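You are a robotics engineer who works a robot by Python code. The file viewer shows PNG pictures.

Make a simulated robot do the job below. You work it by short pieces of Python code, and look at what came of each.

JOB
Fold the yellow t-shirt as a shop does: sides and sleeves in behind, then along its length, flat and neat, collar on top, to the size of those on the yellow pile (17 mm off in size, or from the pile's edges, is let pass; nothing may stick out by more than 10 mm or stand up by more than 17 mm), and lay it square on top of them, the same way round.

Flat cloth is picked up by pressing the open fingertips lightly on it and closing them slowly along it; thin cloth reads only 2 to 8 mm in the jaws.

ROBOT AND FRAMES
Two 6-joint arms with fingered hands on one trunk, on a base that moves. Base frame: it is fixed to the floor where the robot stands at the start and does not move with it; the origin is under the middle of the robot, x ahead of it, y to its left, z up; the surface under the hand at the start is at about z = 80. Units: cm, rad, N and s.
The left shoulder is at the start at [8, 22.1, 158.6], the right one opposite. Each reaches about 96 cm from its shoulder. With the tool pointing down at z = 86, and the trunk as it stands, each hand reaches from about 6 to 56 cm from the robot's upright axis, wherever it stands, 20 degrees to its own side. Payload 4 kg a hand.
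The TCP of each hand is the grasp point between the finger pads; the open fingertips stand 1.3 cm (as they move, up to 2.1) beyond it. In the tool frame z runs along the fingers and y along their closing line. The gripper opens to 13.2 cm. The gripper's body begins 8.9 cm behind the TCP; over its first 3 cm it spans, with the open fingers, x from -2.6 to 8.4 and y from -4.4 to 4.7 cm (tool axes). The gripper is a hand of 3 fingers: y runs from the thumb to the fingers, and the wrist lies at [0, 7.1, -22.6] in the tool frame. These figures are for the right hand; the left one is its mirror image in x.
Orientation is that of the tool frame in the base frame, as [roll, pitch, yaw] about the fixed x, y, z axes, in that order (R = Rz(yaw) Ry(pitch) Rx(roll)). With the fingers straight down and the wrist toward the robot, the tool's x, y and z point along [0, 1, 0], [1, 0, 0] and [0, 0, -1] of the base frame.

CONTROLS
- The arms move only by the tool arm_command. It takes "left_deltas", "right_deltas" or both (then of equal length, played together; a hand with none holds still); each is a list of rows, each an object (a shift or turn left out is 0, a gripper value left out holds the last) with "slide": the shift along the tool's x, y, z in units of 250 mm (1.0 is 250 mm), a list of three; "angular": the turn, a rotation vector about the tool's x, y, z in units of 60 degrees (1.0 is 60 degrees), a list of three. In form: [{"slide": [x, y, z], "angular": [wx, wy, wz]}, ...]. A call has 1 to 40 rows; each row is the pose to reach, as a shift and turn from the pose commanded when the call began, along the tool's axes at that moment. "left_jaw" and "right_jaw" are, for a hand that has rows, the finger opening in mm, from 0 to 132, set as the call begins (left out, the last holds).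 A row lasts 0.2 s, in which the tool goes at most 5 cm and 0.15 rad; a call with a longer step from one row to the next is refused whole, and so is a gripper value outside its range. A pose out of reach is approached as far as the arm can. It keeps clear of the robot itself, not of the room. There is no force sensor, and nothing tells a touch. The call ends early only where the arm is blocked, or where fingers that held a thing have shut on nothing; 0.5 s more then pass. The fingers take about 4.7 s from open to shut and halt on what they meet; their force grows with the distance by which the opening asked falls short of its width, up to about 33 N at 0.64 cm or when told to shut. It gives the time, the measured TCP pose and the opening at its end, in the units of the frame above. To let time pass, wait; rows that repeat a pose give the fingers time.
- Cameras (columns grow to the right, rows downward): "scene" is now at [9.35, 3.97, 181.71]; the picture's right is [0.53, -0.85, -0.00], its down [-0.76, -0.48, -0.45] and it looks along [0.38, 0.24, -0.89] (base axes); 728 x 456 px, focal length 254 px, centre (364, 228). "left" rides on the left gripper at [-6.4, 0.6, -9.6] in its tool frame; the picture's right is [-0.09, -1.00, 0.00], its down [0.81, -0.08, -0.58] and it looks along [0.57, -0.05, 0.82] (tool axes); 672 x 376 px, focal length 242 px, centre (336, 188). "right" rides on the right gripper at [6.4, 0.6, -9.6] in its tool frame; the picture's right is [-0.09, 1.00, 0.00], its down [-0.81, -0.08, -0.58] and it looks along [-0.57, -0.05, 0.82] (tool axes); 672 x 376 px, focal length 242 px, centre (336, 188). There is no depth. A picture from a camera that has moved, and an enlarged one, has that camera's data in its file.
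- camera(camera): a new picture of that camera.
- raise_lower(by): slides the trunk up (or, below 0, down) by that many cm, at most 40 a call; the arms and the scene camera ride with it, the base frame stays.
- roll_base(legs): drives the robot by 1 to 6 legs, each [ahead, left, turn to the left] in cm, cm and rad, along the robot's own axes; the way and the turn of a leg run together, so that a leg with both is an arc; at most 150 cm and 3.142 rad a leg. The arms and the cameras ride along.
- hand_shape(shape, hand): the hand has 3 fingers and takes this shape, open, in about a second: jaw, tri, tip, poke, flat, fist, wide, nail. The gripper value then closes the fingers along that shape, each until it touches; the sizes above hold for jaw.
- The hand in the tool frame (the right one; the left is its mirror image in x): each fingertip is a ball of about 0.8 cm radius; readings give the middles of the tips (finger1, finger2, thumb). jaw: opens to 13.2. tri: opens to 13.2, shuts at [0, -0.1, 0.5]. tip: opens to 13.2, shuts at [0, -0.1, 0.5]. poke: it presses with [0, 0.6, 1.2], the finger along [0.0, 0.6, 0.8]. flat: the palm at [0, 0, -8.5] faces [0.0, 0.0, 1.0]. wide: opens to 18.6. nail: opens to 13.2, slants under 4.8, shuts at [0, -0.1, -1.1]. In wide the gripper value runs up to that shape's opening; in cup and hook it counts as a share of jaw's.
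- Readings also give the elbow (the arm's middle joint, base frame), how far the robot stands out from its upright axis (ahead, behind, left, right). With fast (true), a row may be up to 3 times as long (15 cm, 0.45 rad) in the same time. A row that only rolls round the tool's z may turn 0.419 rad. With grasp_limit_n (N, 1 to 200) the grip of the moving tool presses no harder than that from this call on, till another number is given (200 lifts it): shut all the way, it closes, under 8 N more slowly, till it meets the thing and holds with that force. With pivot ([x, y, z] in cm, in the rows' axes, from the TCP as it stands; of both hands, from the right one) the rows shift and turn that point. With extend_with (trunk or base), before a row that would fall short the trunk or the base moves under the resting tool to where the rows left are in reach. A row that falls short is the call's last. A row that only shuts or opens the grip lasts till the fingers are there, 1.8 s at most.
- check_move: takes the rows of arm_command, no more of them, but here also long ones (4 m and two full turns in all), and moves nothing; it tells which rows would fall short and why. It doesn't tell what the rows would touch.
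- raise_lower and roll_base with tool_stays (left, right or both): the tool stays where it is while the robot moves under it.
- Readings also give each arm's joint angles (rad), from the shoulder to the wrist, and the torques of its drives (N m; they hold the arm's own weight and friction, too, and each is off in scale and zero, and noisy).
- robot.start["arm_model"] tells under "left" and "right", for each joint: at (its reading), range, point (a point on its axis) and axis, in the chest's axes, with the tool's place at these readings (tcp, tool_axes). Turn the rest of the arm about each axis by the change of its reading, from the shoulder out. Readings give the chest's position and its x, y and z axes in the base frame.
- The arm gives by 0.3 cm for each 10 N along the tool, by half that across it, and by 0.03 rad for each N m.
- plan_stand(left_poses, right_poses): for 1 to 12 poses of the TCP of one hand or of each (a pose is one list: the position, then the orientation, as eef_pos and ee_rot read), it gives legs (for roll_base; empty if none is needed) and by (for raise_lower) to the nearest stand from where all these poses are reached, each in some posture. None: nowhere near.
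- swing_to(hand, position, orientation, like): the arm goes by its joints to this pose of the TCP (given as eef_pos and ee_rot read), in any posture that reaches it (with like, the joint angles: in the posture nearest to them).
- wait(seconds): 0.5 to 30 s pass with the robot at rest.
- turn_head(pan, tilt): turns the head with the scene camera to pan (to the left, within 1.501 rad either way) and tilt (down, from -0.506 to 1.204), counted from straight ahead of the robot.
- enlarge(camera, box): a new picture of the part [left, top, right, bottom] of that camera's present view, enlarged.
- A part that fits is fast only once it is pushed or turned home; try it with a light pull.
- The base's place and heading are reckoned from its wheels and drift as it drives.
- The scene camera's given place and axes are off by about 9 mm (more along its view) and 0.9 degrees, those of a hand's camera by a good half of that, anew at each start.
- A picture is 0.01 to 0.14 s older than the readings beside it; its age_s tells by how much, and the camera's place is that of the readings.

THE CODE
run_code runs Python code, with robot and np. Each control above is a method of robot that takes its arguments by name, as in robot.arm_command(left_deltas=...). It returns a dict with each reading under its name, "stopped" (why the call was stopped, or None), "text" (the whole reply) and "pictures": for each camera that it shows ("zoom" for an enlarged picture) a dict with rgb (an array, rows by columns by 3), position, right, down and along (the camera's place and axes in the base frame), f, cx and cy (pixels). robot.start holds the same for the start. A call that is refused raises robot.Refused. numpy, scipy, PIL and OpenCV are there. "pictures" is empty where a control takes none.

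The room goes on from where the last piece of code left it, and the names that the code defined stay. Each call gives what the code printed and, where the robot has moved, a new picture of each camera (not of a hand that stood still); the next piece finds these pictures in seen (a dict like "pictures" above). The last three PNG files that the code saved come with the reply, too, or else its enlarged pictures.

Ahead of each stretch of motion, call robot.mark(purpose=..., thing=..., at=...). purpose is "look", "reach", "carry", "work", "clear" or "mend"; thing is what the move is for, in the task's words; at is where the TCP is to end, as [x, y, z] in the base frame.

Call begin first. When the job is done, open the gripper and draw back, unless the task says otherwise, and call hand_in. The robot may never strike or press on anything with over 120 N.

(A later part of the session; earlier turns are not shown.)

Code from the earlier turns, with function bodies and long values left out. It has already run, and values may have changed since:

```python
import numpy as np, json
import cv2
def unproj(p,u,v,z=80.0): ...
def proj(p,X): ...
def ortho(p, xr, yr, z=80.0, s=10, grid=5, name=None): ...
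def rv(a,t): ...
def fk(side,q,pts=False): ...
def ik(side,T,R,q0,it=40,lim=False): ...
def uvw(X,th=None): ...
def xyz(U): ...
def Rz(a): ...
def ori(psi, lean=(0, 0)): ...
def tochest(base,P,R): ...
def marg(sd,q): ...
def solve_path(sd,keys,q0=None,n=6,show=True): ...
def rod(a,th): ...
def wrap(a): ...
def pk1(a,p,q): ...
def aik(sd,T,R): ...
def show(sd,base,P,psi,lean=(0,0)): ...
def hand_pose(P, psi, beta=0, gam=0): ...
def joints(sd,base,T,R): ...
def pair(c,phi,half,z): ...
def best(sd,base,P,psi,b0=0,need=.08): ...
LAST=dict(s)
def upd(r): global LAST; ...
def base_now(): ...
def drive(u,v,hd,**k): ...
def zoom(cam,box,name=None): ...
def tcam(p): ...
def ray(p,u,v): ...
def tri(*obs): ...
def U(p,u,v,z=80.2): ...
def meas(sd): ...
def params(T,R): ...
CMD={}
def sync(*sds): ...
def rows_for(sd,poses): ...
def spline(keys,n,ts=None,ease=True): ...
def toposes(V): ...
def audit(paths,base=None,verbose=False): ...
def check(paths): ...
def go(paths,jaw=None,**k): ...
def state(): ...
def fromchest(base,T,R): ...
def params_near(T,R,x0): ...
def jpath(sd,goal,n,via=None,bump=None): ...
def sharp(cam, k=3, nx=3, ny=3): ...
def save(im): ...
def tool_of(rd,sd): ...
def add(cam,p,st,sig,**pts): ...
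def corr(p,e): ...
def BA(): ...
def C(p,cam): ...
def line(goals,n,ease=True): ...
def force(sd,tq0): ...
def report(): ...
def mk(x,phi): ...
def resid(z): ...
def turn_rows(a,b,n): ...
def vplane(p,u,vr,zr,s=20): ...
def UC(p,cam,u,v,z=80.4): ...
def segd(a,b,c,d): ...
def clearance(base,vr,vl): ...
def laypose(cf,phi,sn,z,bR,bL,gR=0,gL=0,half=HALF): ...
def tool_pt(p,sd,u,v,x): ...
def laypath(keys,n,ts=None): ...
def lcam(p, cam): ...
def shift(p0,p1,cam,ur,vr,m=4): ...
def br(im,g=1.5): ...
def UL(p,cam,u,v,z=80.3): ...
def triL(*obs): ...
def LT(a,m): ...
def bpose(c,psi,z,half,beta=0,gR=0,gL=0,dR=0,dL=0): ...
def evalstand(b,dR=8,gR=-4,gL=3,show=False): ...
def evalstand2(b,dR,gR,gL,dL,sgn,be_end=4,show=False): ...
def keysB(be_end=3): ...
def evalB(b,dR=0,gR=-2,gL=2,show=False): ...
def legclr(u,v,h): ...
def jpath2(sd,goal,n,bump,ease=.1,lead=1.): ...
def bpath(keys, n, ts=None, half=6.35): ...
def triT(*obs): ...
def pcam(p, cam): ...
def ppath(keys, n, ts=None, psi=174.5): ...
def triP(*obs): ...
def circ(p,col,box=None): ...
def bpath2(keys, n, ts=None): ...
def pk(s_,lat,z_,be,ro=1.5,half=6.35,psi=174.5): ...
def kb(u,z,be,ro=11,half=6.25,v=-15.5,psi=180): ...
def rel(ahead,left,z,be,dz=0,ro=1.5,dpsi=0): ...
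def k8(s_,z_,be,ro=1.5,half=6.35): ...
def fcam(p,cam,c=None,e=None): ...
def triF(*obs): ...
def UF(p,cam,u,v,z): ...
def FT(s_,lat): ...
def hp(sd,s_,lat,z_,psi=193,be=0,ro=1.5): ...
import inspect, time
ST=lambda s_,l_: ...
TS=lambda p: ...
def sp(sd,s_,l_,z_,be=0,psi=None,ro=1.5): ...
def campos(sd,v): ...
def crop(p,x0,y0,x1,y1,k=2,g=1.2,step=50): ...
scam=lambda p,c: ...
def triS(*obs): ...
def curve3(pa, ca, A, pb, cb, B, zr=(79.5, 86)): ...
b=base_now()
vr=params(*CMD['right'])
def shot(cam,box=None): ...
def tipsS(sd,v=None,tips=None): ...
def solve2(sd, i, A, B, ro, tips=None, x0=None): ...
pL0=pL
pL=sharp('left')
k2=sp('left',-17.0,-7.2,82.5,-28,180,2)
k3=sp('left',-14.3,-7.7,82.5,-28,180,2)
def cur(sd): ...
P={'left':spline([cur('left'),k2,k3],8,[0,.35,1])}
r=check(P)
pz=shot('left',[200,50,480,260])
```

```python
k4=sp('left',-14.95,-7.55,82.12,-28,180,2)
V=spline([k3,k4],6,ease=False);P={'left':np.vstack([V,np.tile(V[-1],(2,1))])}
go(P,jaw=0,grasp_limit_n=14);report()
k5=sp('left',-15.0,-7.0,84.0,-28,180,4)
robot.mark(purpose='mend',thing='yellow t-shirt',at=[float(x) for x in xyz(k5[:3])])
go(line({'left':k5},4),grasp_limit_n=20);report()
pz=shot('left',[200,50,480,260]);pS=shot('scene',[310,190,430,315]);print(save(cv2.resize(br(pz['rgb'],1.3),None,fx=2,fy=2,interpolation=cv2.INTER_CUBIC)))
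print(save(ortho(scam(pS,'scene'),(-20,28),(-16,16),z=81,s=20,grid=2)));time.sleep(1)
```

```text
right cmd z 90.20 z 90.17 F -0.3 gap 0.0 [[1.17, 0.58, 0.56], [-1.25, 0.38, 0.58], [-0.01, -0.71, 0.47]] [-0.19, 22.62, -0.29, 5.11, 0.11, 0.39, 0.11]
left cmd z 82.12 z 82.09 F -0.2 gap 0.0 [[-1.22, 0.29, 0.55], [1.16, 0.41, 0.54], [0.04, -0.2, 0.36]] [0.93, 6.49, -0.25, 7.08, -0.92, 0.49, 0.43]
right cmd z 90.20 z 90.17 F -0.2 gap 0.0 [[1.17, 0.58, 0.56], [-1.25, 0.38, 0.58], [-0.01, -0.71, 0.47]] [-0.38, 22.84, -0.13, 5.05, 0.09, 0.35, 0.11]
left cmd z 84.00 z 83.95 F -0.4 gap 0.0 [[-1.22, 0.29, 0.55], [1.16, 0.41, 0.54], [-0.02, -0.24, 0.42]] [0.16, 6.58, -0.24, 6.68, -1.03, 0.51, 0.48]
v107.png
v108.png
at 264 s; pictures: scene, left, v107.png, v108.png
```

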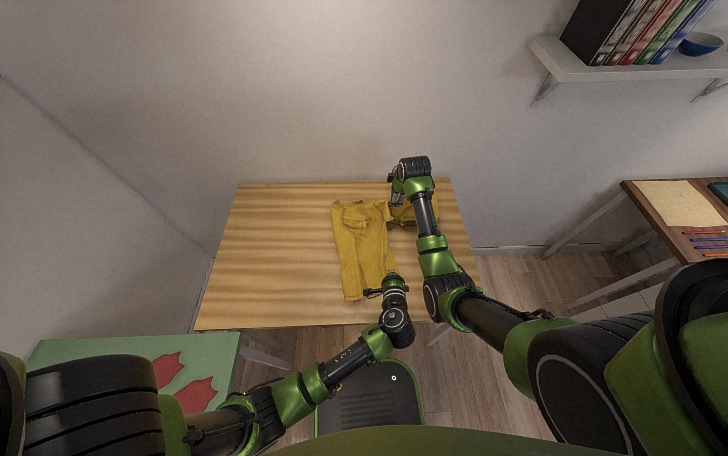

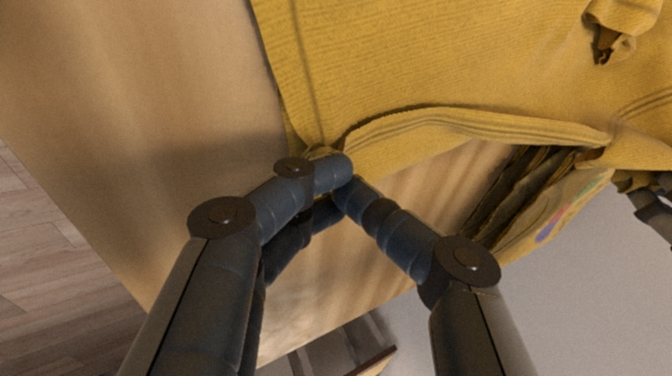

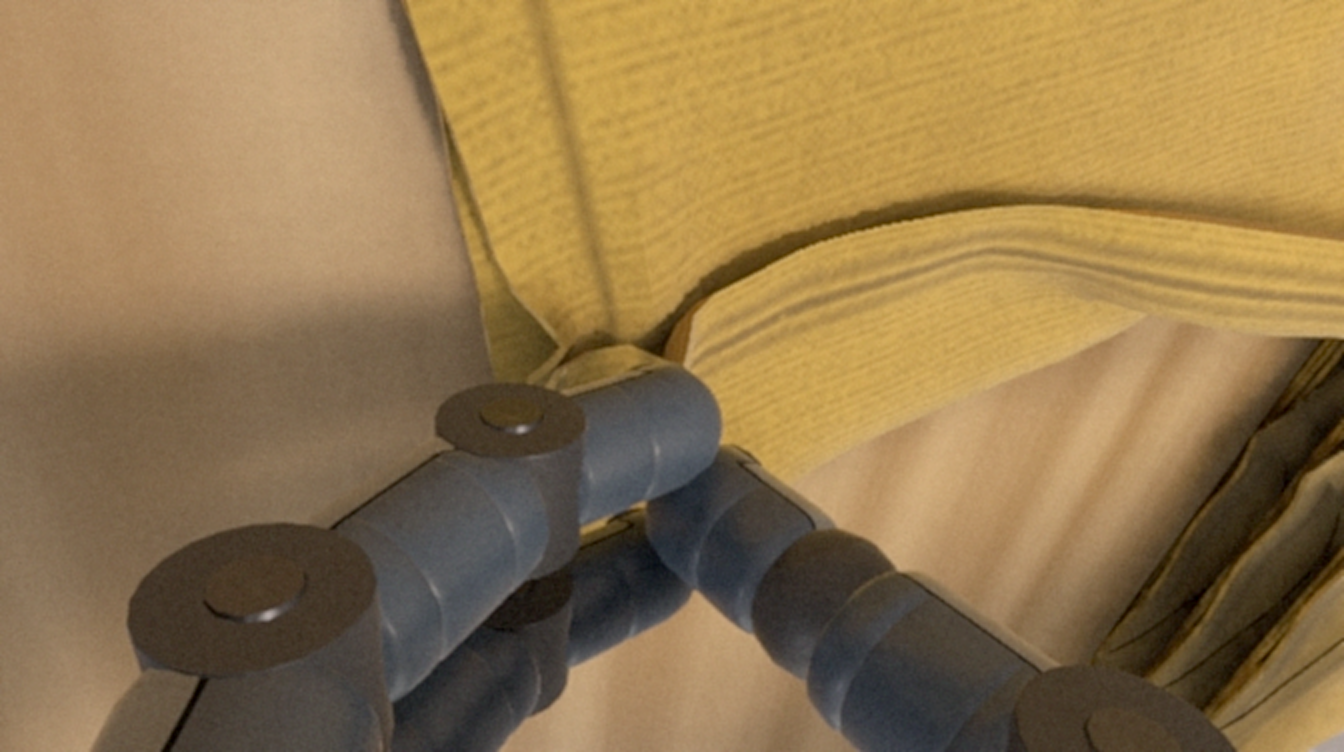

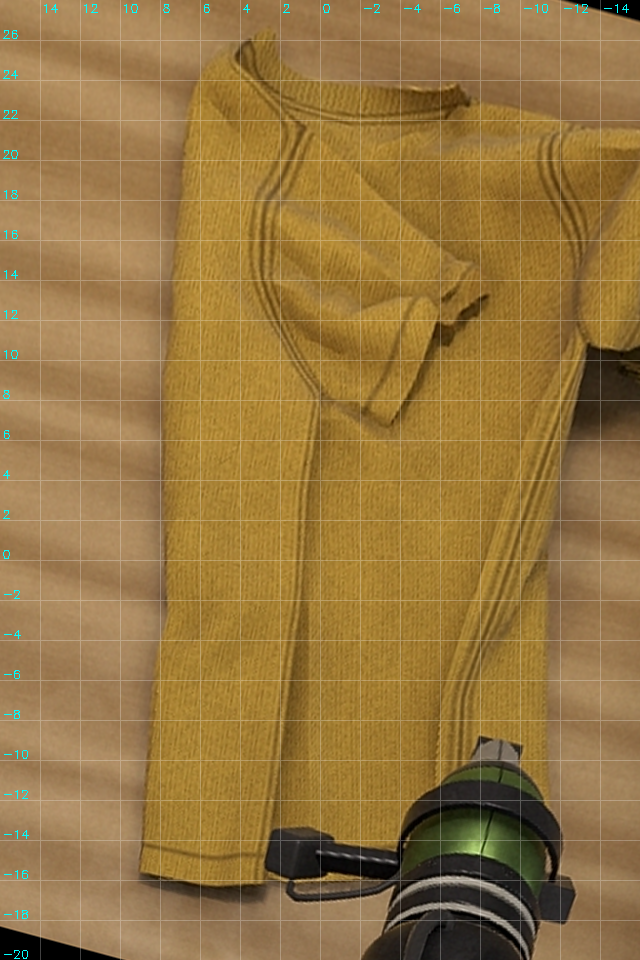

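```python
pzA=pz
k6=sp('left',-14.5,-7.0,84.0,-6,180,2)
P=line({'left':k6},6);audit(P);r=check(P);assert 'every row' in r['text'];print(clearance(b,vr,k6))
robot.mark(purpose='mend',thing='yellow t-shirt',at=[float(x) for x in xyz(k6[:3])])
go(P,jaw=30);print(tipsS('left'))
pz=shot('left',[200,50,480,260])
print(save(np.vstack([crop(pzA,150,50,550,330,k=3,g=1.3),crop(pz,150,50,550,330,k=3,g=1.3)])));time.sleep(1)
```

```text
left n 6 step 0.17 cm 0.096 rad min marg 0.74 at 5 over 0.0 dq 0.12 end [-0.96  0.04  1.78 -0.6  -1.27 -2.23]
every row is in reach
left fingertips at the last pose, as now bent (base frame): [[49.5, 7.7, 83.9], [50.1, 5.4, 84.0], [50.5, 6.7, 84.1]]
(np.float64(10.8), [0.04, 0.0, 0.74, 0.0])
[[-16.41  -5.21  83.74]
 [-17.    -7.58  83.79]
 [-12.17  -7.46  84.24]]
v109.png
at 268 s; pictures: scene, left, v109.png
```

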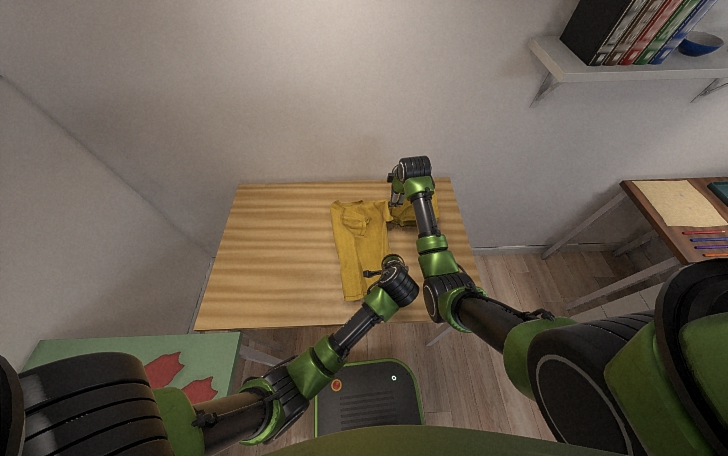

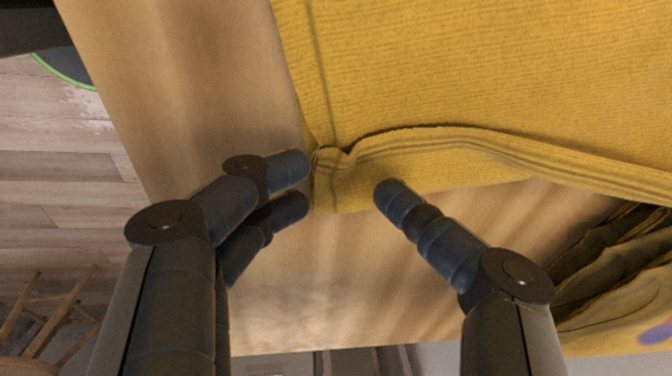

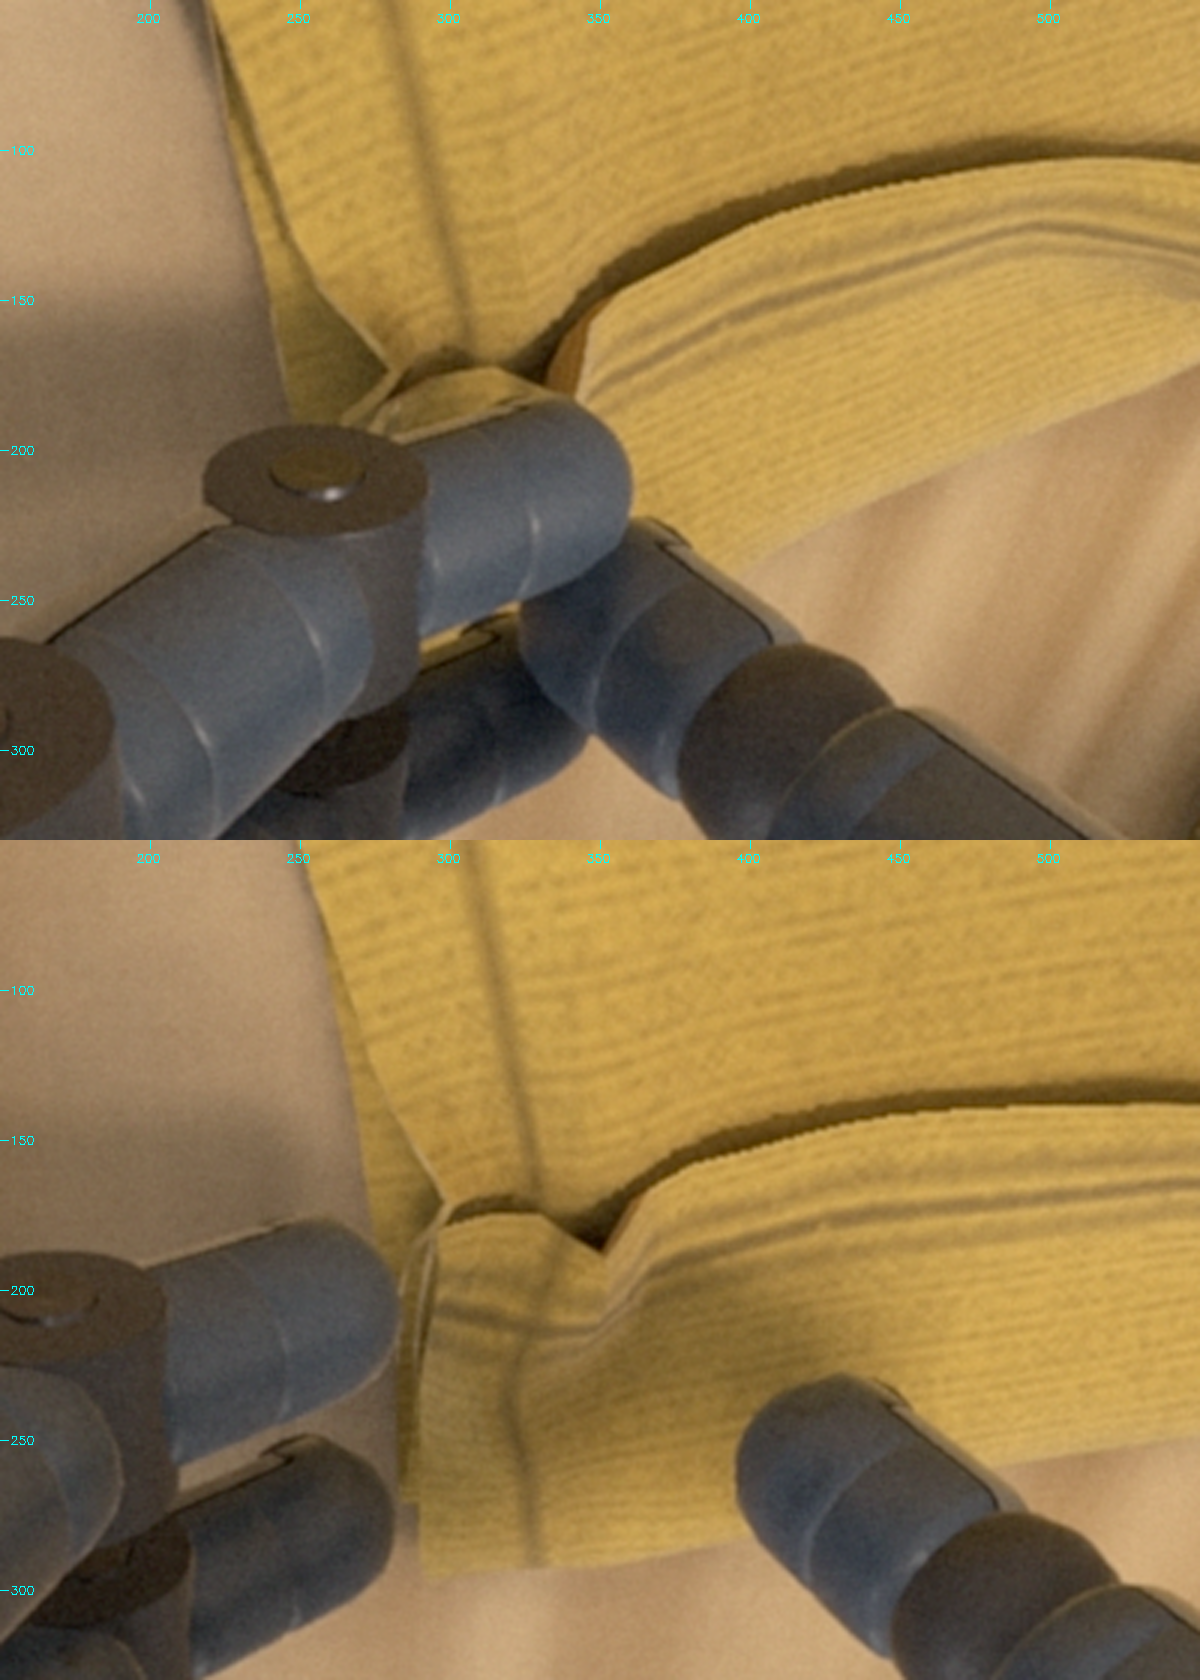

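```python
print(save(np.vstack([crop(pL0,900,600,1700,1000,k=1.6,g=1.3),crop(pL,950,200,1750,600,k=1.6,g=1.3)])))
print('seam');curve3(pL,'left',[(1100,436),(1150,412),(1200,387),(1250,366),(1300,348),(1350,334),(1400,332)],pL0,'left',[(940,870),(981,850),(1020,826),(1060,804),(1100,788),(1140,774),(1180,766),(1220,770),(1270,779)])
print('edge');curve3(pL,'left',[(1100,384),(1150,358),(1200,334),(1250,316),(1300,303),(1350,297),(1400,296)],pL0,'left',[(948,846),(1000,815),(1050,791),(1100,773),(1150,763),(1200,760),(1245,762)])
print(save(ortho(scam(pz,'left'),(-19,-5),(-13,-1),z=81.7,s=60,grid=1)));time.sleep(1)
```

```text
v110.png
seam
(1100, 436) [-15.06  -6.28  81.6 ] 0.5
(1150, 412) [-13.75  -6.44  81.33] 0.5
(1200, 387) [-12.46  -6.45  81.21] 0.3
(1250, 366) [-11.24  -6.43  81.24] 0.2
(1300, 348) [-9.92 -6.51 81.24] 0.3
(1350, 334) [-8.76 -6.52 81.45] 0.4
(1400, 332) [-7.59 -6.77 81.75] 0.1
edge
(1100, 384) [-14.97  -5.24  81.54] 0.1
(1150, 358) [-13.89  -5.15  81.51] 0.4
(1200, 334) [-12.84  -5.03  81.57] 0.2
(1250, 316) [-11.75  -5.03  81.63] 0.4
(1300, 303) [-10.69  -5.07  81.78] 0.3
(1350, 297) [-9.6  -5.25 81.96] 0.1
(1400, 296) [-8.38 -5.58 82.11] 0.5
v111.png
at 268 s; pictures: v110.png, v111.png
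```

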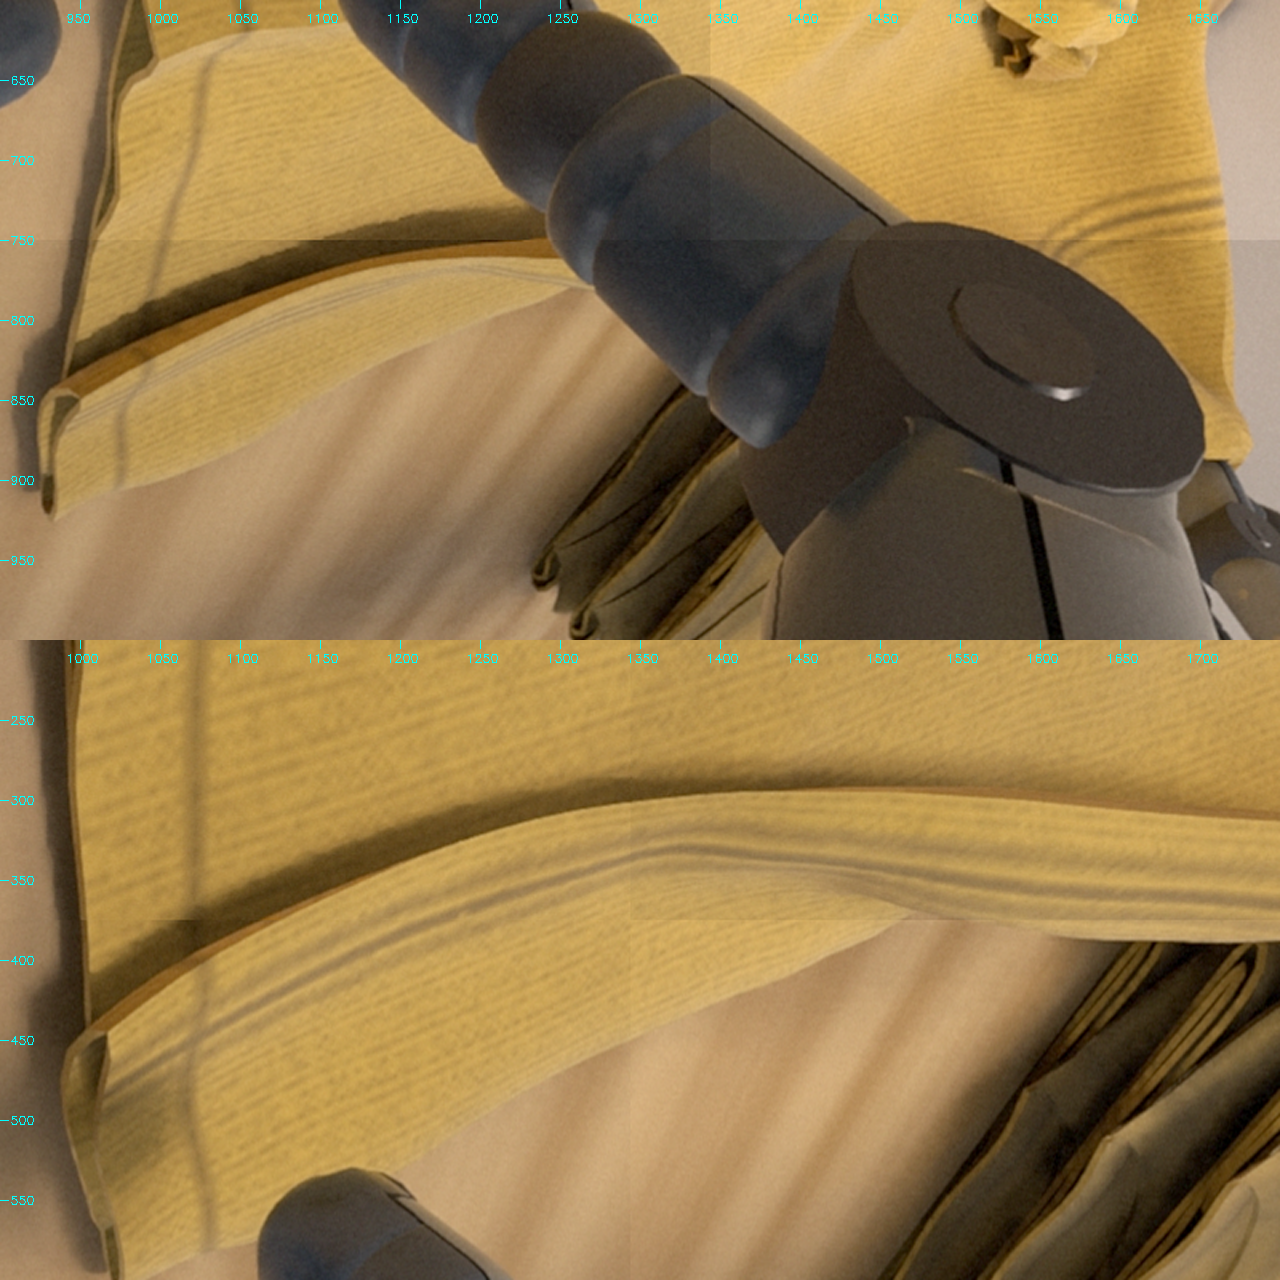

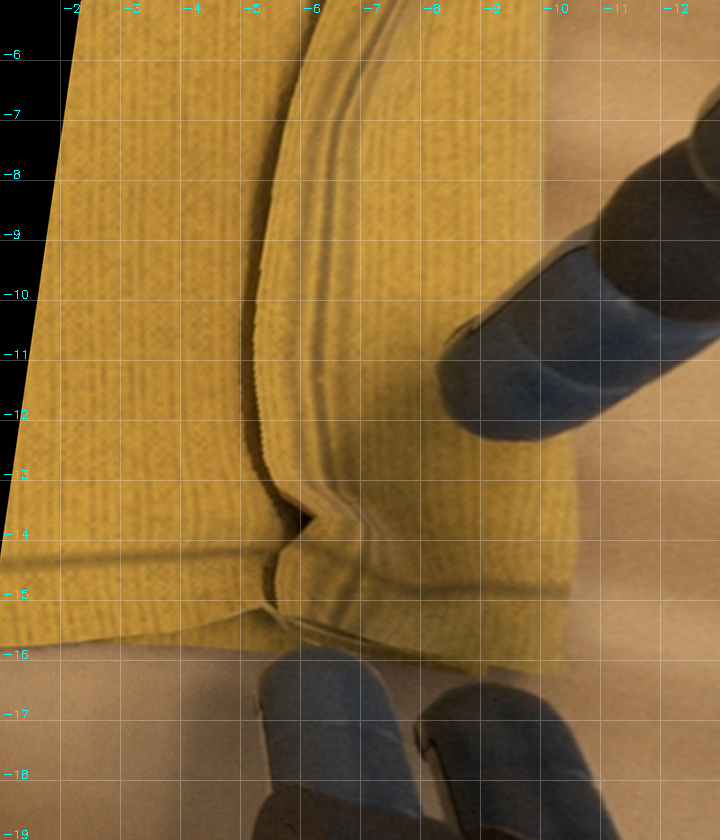

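```python
k7=sp('left',-13.35,-6.9,81.52,-2,173,3)
print(clearance(b,vr,k7),tipsS('left',k7))
km=sp('left',-13.5,-6.9,82.9,-3,174,3)
P={'left':spline([cur('left'),km,k7],6)};audit(P);r=check(P);assert 'every row' in r['text']
robot.mark(purpose='mend',thing='yellow t-shirt',at=[float(x) for x in xyz(k7[:3])])
go(P);report();print(tipsS('left'))
pz=shot('left',[200,50,480,260]);print(save(cv2.resize(br(pz['rgb'],1.3),None,fx=2,fy=2,interpolation=cv2.INTER_CUBIC)));time.sleep(1)
```

```text
(np.float64(12.6), [0.04, 0.0, 0.61, 0.0]) [[-15.07  -4.96  81.45]
 [-15.94  -7.24  81.53]
 [-11.11  -7.72  81.63]]
left n 6 step 0.69 cm 0.049 rad min marg 0.61 at 4 over 0.0 dq 0.06 end [-0.87  0.05  1.71 -0.43 -1.16 -2.39]
every row is in reach
left fingertips at the last pose, as now bent (base frame): [[48.7, 8.2, 81.4], [49.0, 5.8, 81.5], [53.5, 7.6, 81.7]]
right cmd z 90.20 z 90.17 F -0.1 gap 0.0 [[1.17, 0.58, 0.56], [-1.25, 0.38, 0.58], [-0.01, -0.71, 0.47]] [-0.08, 22.62, -0.24, 4.97, 0.11, 0.38, 0.12]
left cmd z 81.52 z 81.49 F -1.0 gap 3.09 [[-1.22, 2.24, 0.48], [1.22, 2.26, 0.52], [-0.01, -2.44, 0.52]] [-0.27, 8.85, -0.21, 6.65, -0.52, 0.83, 0.5]
[[-15.07  -4.87  81.41]
 [-15.93  -7.15  81.5 ]
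 [-11.1   -7.62  81.61]]
v112.png
at 270 s; pictures: scene, left, v112.png
```

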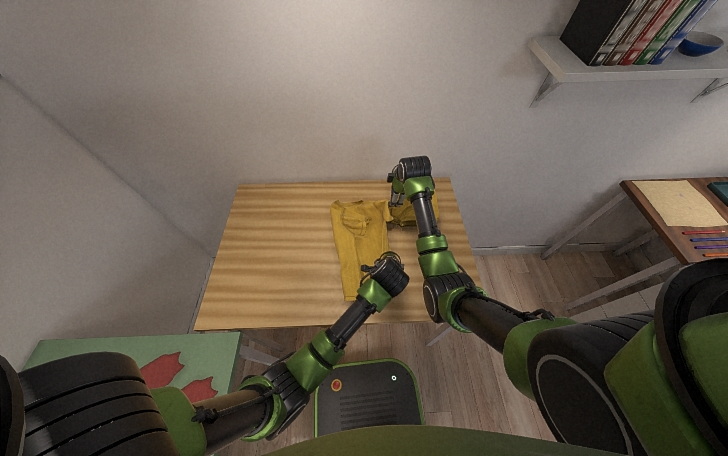

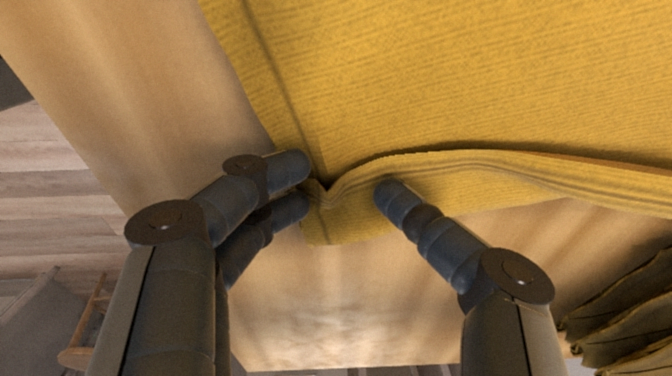

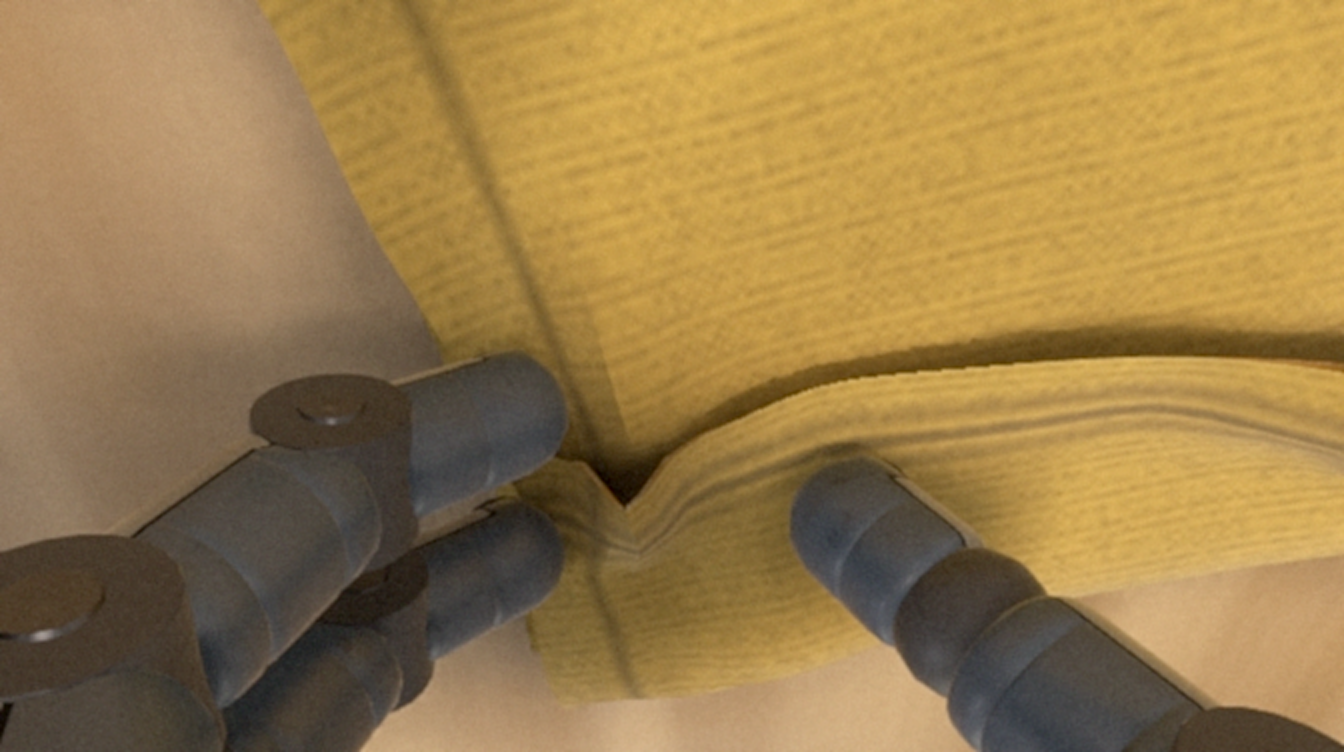

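```python
k8_=sp('left',-13.45,-7.4,81.5,-2,172,0)
V=spline([cur('left'),k8_],4,ease=False);P={'left':np.vstack([V,np.tile(V[-1],(4,1))])};r=check(P);assert 'every row' in r['text']
go(P,jaw=0,grasp_limit_n=7);report()
k5=sp('left',-13.6,-6.6,83.6,-4,172,3)
robot.mark(purpose='mend',thing='yellow t-shirt',at=[float(x) for x in xyz(k5[:3])])
go(line({'left':k5},4),grasp_limit_n=20);report()
pz=shot('left',[200,50,480,260]);print(save(cv2.resize(br(pz['rgb'],1.3),None,fx=2,fy=2,interpolation=cv2.INTER_CUBIC)));time.sleep(1)
```

```text
every row is in reach
left fingertips at the last pose, as now bent (base frame): [[48.9, 7.7, 81.4], [49.1, 5.3, 81.4], [53.7, 7.0, 81.7]]
right cmd z 90.20 z 90.17 F -0.2 gap 0.0 [[1.17, 0.58, 0.56], [-1.25, 0.38, 0.58], [-0.01, -0.71, 0.47]] [-0.19, 22.88, 0.1, 4.93, 0.11, 0.38, 0.12]
left cmd z 81.50 z 81.52 F 0.2 gap 0.0 [[-1.15, 0.33, 0.49], [1.2, 0.48, 0.73], [-0.03, -0.65, 0.49]] [0.37, 9.28, -0.25, 6.32, -0.36, 0.68, 0.48]
right cmd z 90.20 z 90.17 F -0.1 gap 0.0 [[1.17, 0.58, 0.56], [-1.25, 0.38, 0.58], [-0.01, -0.71, 0.47]] [-0.36, 23.26, -0.11, 4.75, 0.07, 0.38, 0.1]
left cmd z 83.60 z 83.55 F -1.0 gap 0.0 [[-1.13, 0.08, 0.5], [1.2, 0.06, 0.51], [0.0, -0.31, 0.37]] [0.88, 8.42, -0.28, 7.11, -0.32, 0.88, 0.49]
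v113.png
at 274 s; pictures: scene, left, v113.png
```

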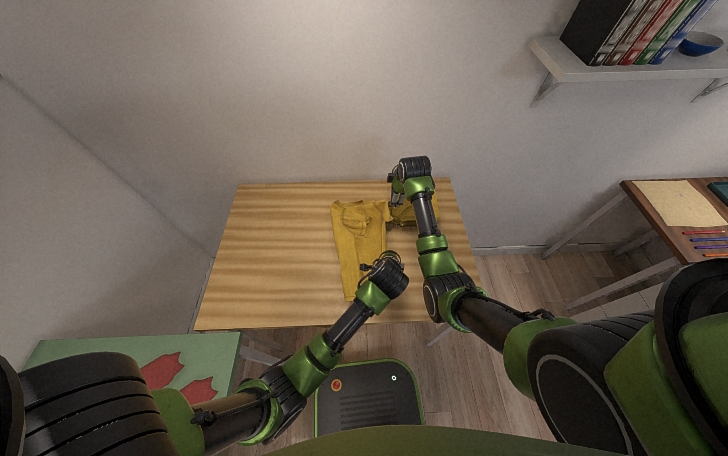

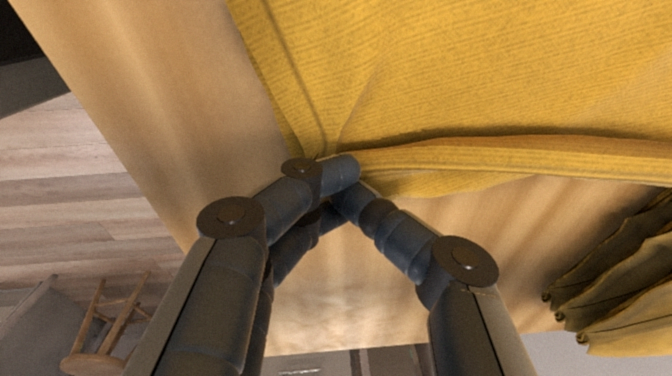

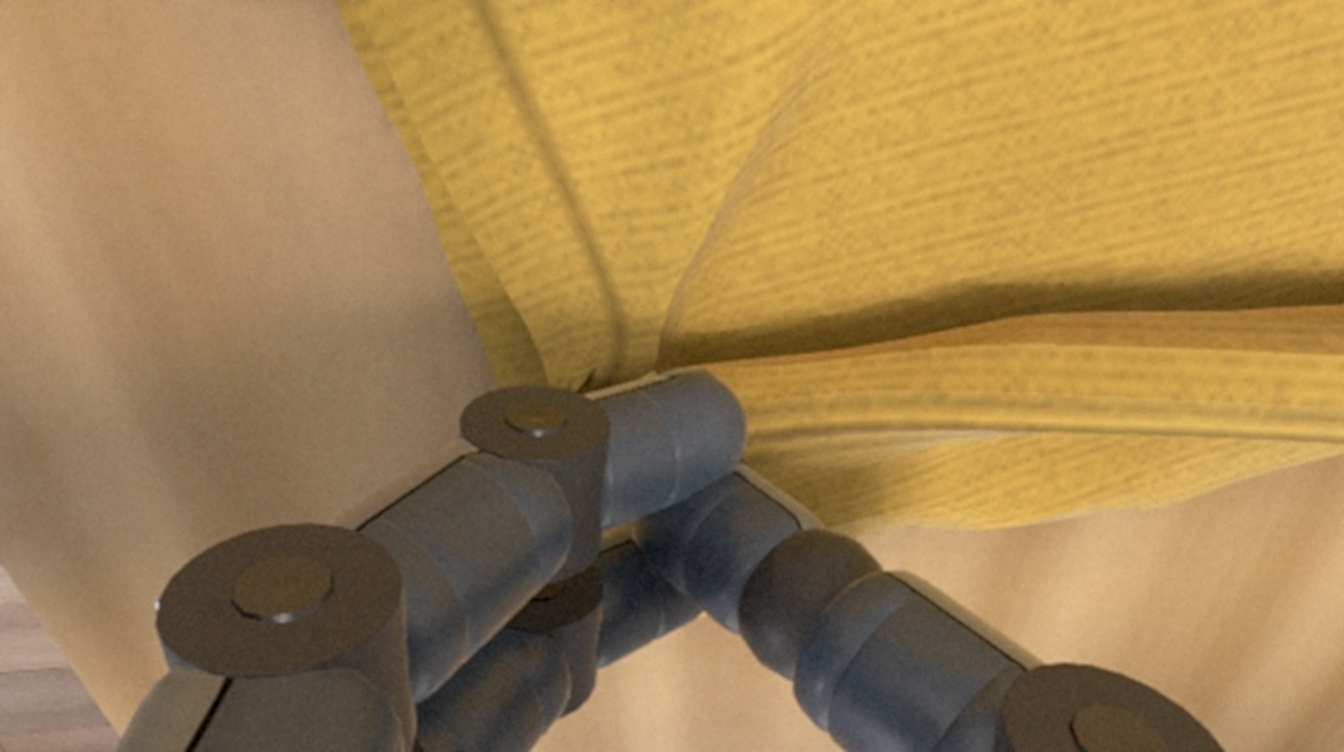

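```python
k6=sp('left',-10.6,-3.2,84.8,-26,134,0)
P={'left':spline([cur('left'),sp('left',-12.5,-5.2,85.2,-13,155,2),k6],9)};audit(P);r=check(P);assert 'every row' in r['text'];print(clearance(b,vr,k6))
robot.mark(purpose='mend',thing='yellow t-shirt',at=[float(x) for x in xyz(k6[:3])])
go(P,jaw=36);print(tipsS('left'))
pzA=pz;pL=sharp('left');pS=shot('scene',[330,220,430,315]);print(scam(pL,'left')['position'])
print(save(br(pL['rgb'],1.3)));print(save(ortho(scam(pS,'scene'),(-20,12),(-16,8),z=81,s=30,grid=2)));time.sleep(1)
```

```text
left n 9 step 0.86 cm 0.132 rad min marg -0.07 at 5 over 0.0 dq 6.05 end [-0.59 -0.22  1.93  0.46 -0.62  2.64]
left hand would fall short: row 7, 8, 9 (row 7: joint 6 at its end (1 is at the shoulder); short by 1.1 cm and 0.14 rad; another posture of the arm reaches the last pose; with extend_with the robot looks for a place from which the rows are in reach)
left fingertips at the last pose, as now bent (base frame): [[52.4, 12.9, 84.7], [51.2, 10.8, 84.8], [52.0, 11.8, 85.1]]
Traceback (most recent call last):
  File "code115", line 2, in <module>
    P={'left':spline([cur('left'),sp('left',-12.5,-5.2,85.2,-13,155,2),k6],9)};audit(P);r=check(P);assert 'every row' in r['text'];print(clearance(b,vr,k6))
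                                                                                                          ^^^^^^^^^^^^^^^^^^^^^^^^
AssertionError
at 274 s; pictures: scene
```

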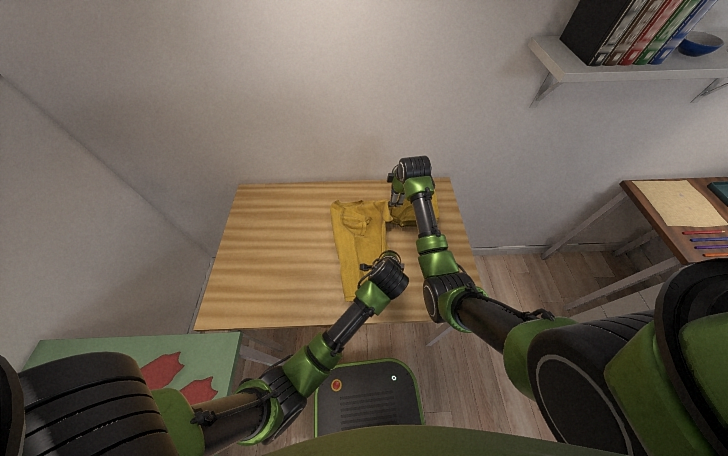

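```python
for psi in (140,147,154,161):
    o=[]
    for be in (-15,-28,-40):
        for ro in (-12,0,12):
            v=sp('left',-10.5,-6,82.3,be,psi,ro);q,ov=joints('left',b,*hand_pose(v[:3],*v[3:]))[:2];o.append('%d/%d:%.2f(%.0f)'%(be,ro,q[-1],clearance(b,vr,v)[0]))
    print(psi,' '.join(o))
pz=shot('left');pS=shot('scene',[330,220,430,315]);print(save(ortho(scam(pS,'scene'),(-20,12),(-16,8),z=81,s=30,grid=2)));time.sleep(1)
```

```text
140 -15/-12:-2.99(17) -15/0:3.06(19) -15/12:2.85(21) -28/-12:-2.75(20) -28/0:2.99(22) -28/12:2.54(23) -40/-12:-2.00(22) -40/0:2.52(23) -40/12:1.90(25)
147 -15/-12:-2.79(16) -15/0:-2.99(18) -15/12:3.07(21) -28/-12:-2.47(19) -28/0:-2.85(21) -28/12:2.86(23) -40/-12:-1.88(21) -40/0:-2.19(23) -40/12:2.09(24)
154 -15/-12:-2.62(14) -15/0:-2.76(18) -15/12:-2.97(21) -28/-12:-2.29(17) -28/0:-2.49(20) -28/12:-2.97(22) -40/-12:-1.82(20) -40/0:-1.84(22) -40/12:-2.76(24)
161 -15/-12:-2.47(12) -15/0:-2.56(16) -15/12:-2.72(20) -28/-12:-2.16(15) -28/0:-2.24(19) -28/12:-2.51(22) -40/-12:-1.78(18) -40/0:-1.73(21) -40/12:-1.71(23)
v114.png
at 274 s; pictures: v114.png
```

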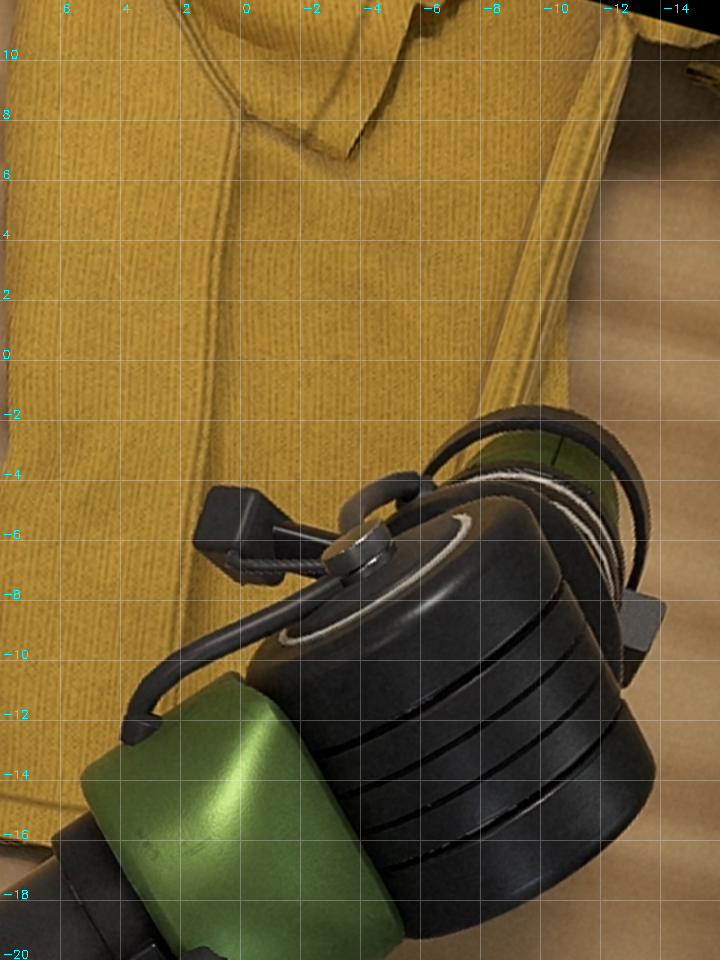

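```python
k6=sp('left',-10.6,-3.6,84.8,-27,147,-9)
P={'left':spline([cur('left'),sp('left',-12.5,-5.2,85.0,-14,161,-2),k6],8)};audit(P);r=check(P);assert 'every row' in r['text'];print(clearance(b,vr,k6))
robot.mark(purpose='mend',thing='yellow t-shirt',at=[float(x) for x in xyz(k6[:3])])
go(P,jaw=38);print(tipsS('left'))
pzA=pz;pL=sharp('left');pS=shot('scene',[330,220,430,315]);print(scam(pL,'left')['position'])
print(save(br(pL['rgb'],1.3)[0:900,500:1900]));print(save(ortho(scam(pS,'scene'),(-20,12),(-16,8),z=81,s=30,grid=2)));time.sleep(1)
```

```text
left n 8 step 0.85 cm 0.118 rad min marg 0.31 at 7 over 0.0 dq 0.12 end [-0.85 -0.22  1.91 -0.55 -0.61 -2.7 ]
every row is in reach
left fingertips at the last pose, as now bent (base frame): [[52.3, 12.7, 84.9], [51.7, 10.3, 84.6], [52.2, 11.4, 85.1]]
(np.float64(19.6), [0.04, 0.0, 0.31, 0.0])
[[-11.41  -0.9   83.65]
 [-13.    -2.65  83.36]
 [ -8.79  -5.34  86.11]]
[-10.53   4.27  93.85]
v115.png
v116.png
at 277 s; pictures: scene, left, v115.png, v116.png
```

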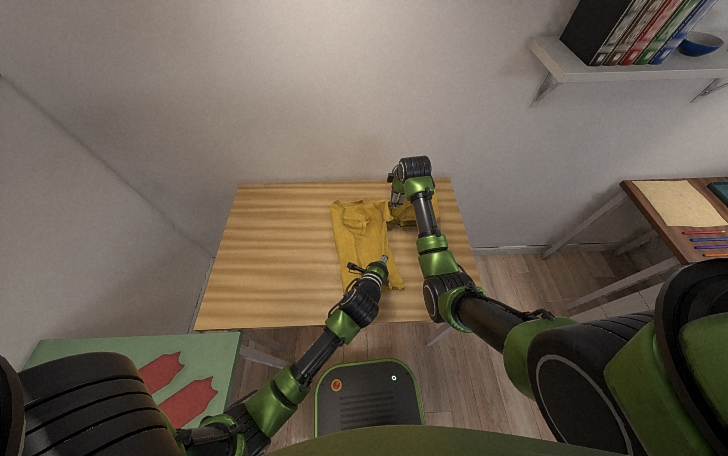

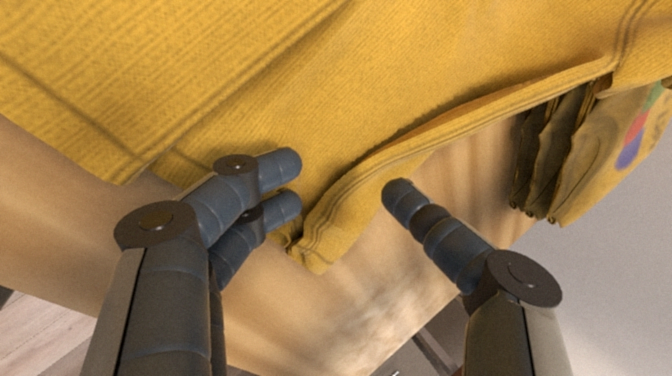

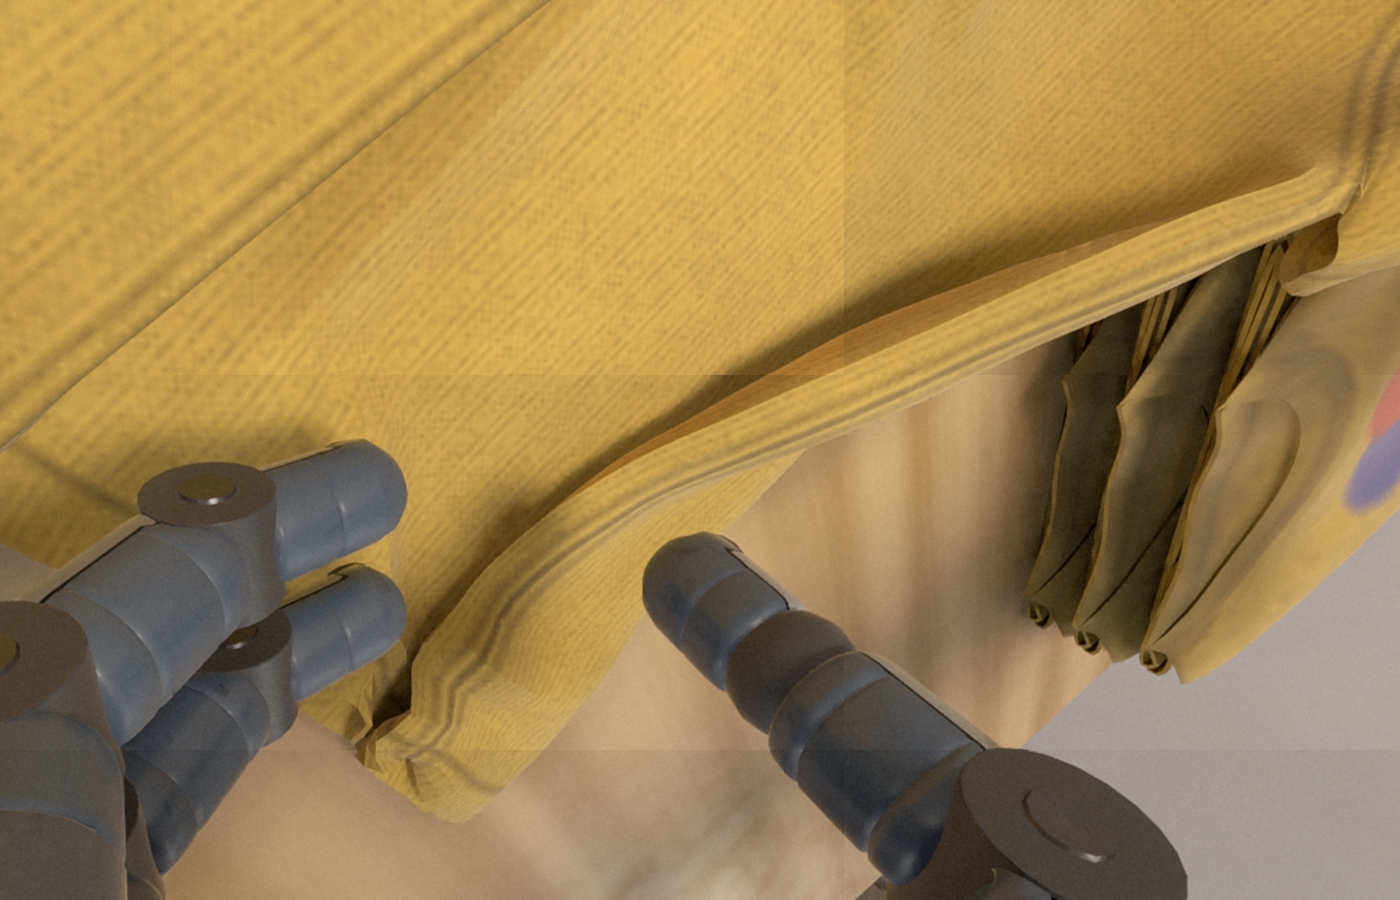

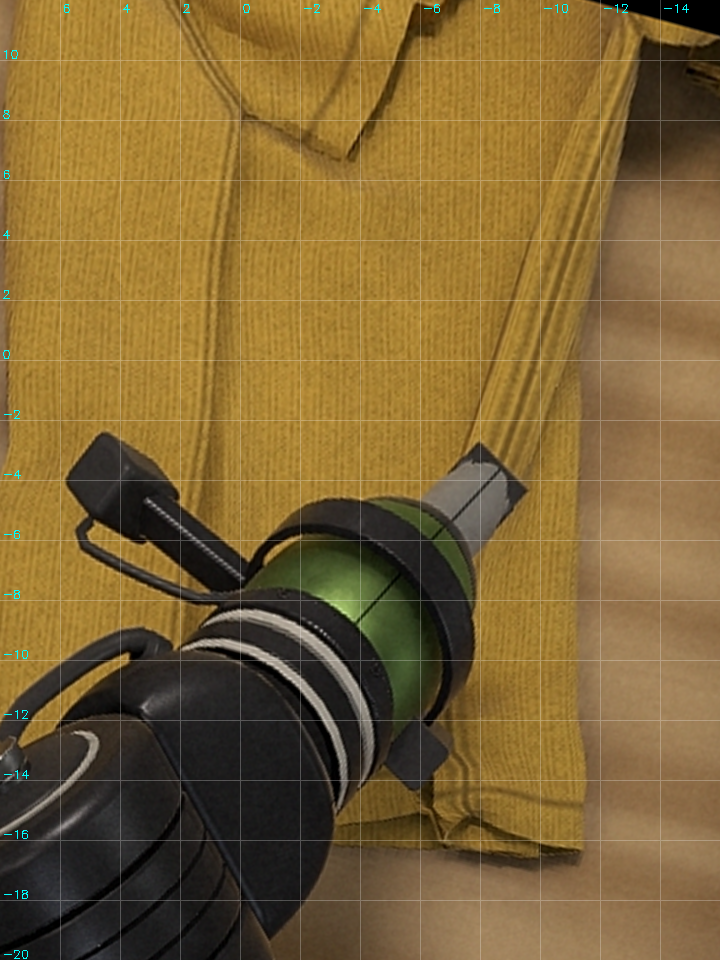

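```python
pzA=globals().get('pzA');print(pzA['rgb'].shape,pzA['f'],scam(pzA,'left')['position'])
print(save(np.vstack([crop(pzA,340,100,672,260,k=4,g=1.3,step=25)[:,:1320],crop(pL,880,250,1760,760,k=1.5,g=1.3)[:,:1320]])));time.sleep(1)
```

```text
(376, 672, 3) 242.5 [-12.3    1.05  92.85]
v117.png
at 277 s; pictures: v117.png
```

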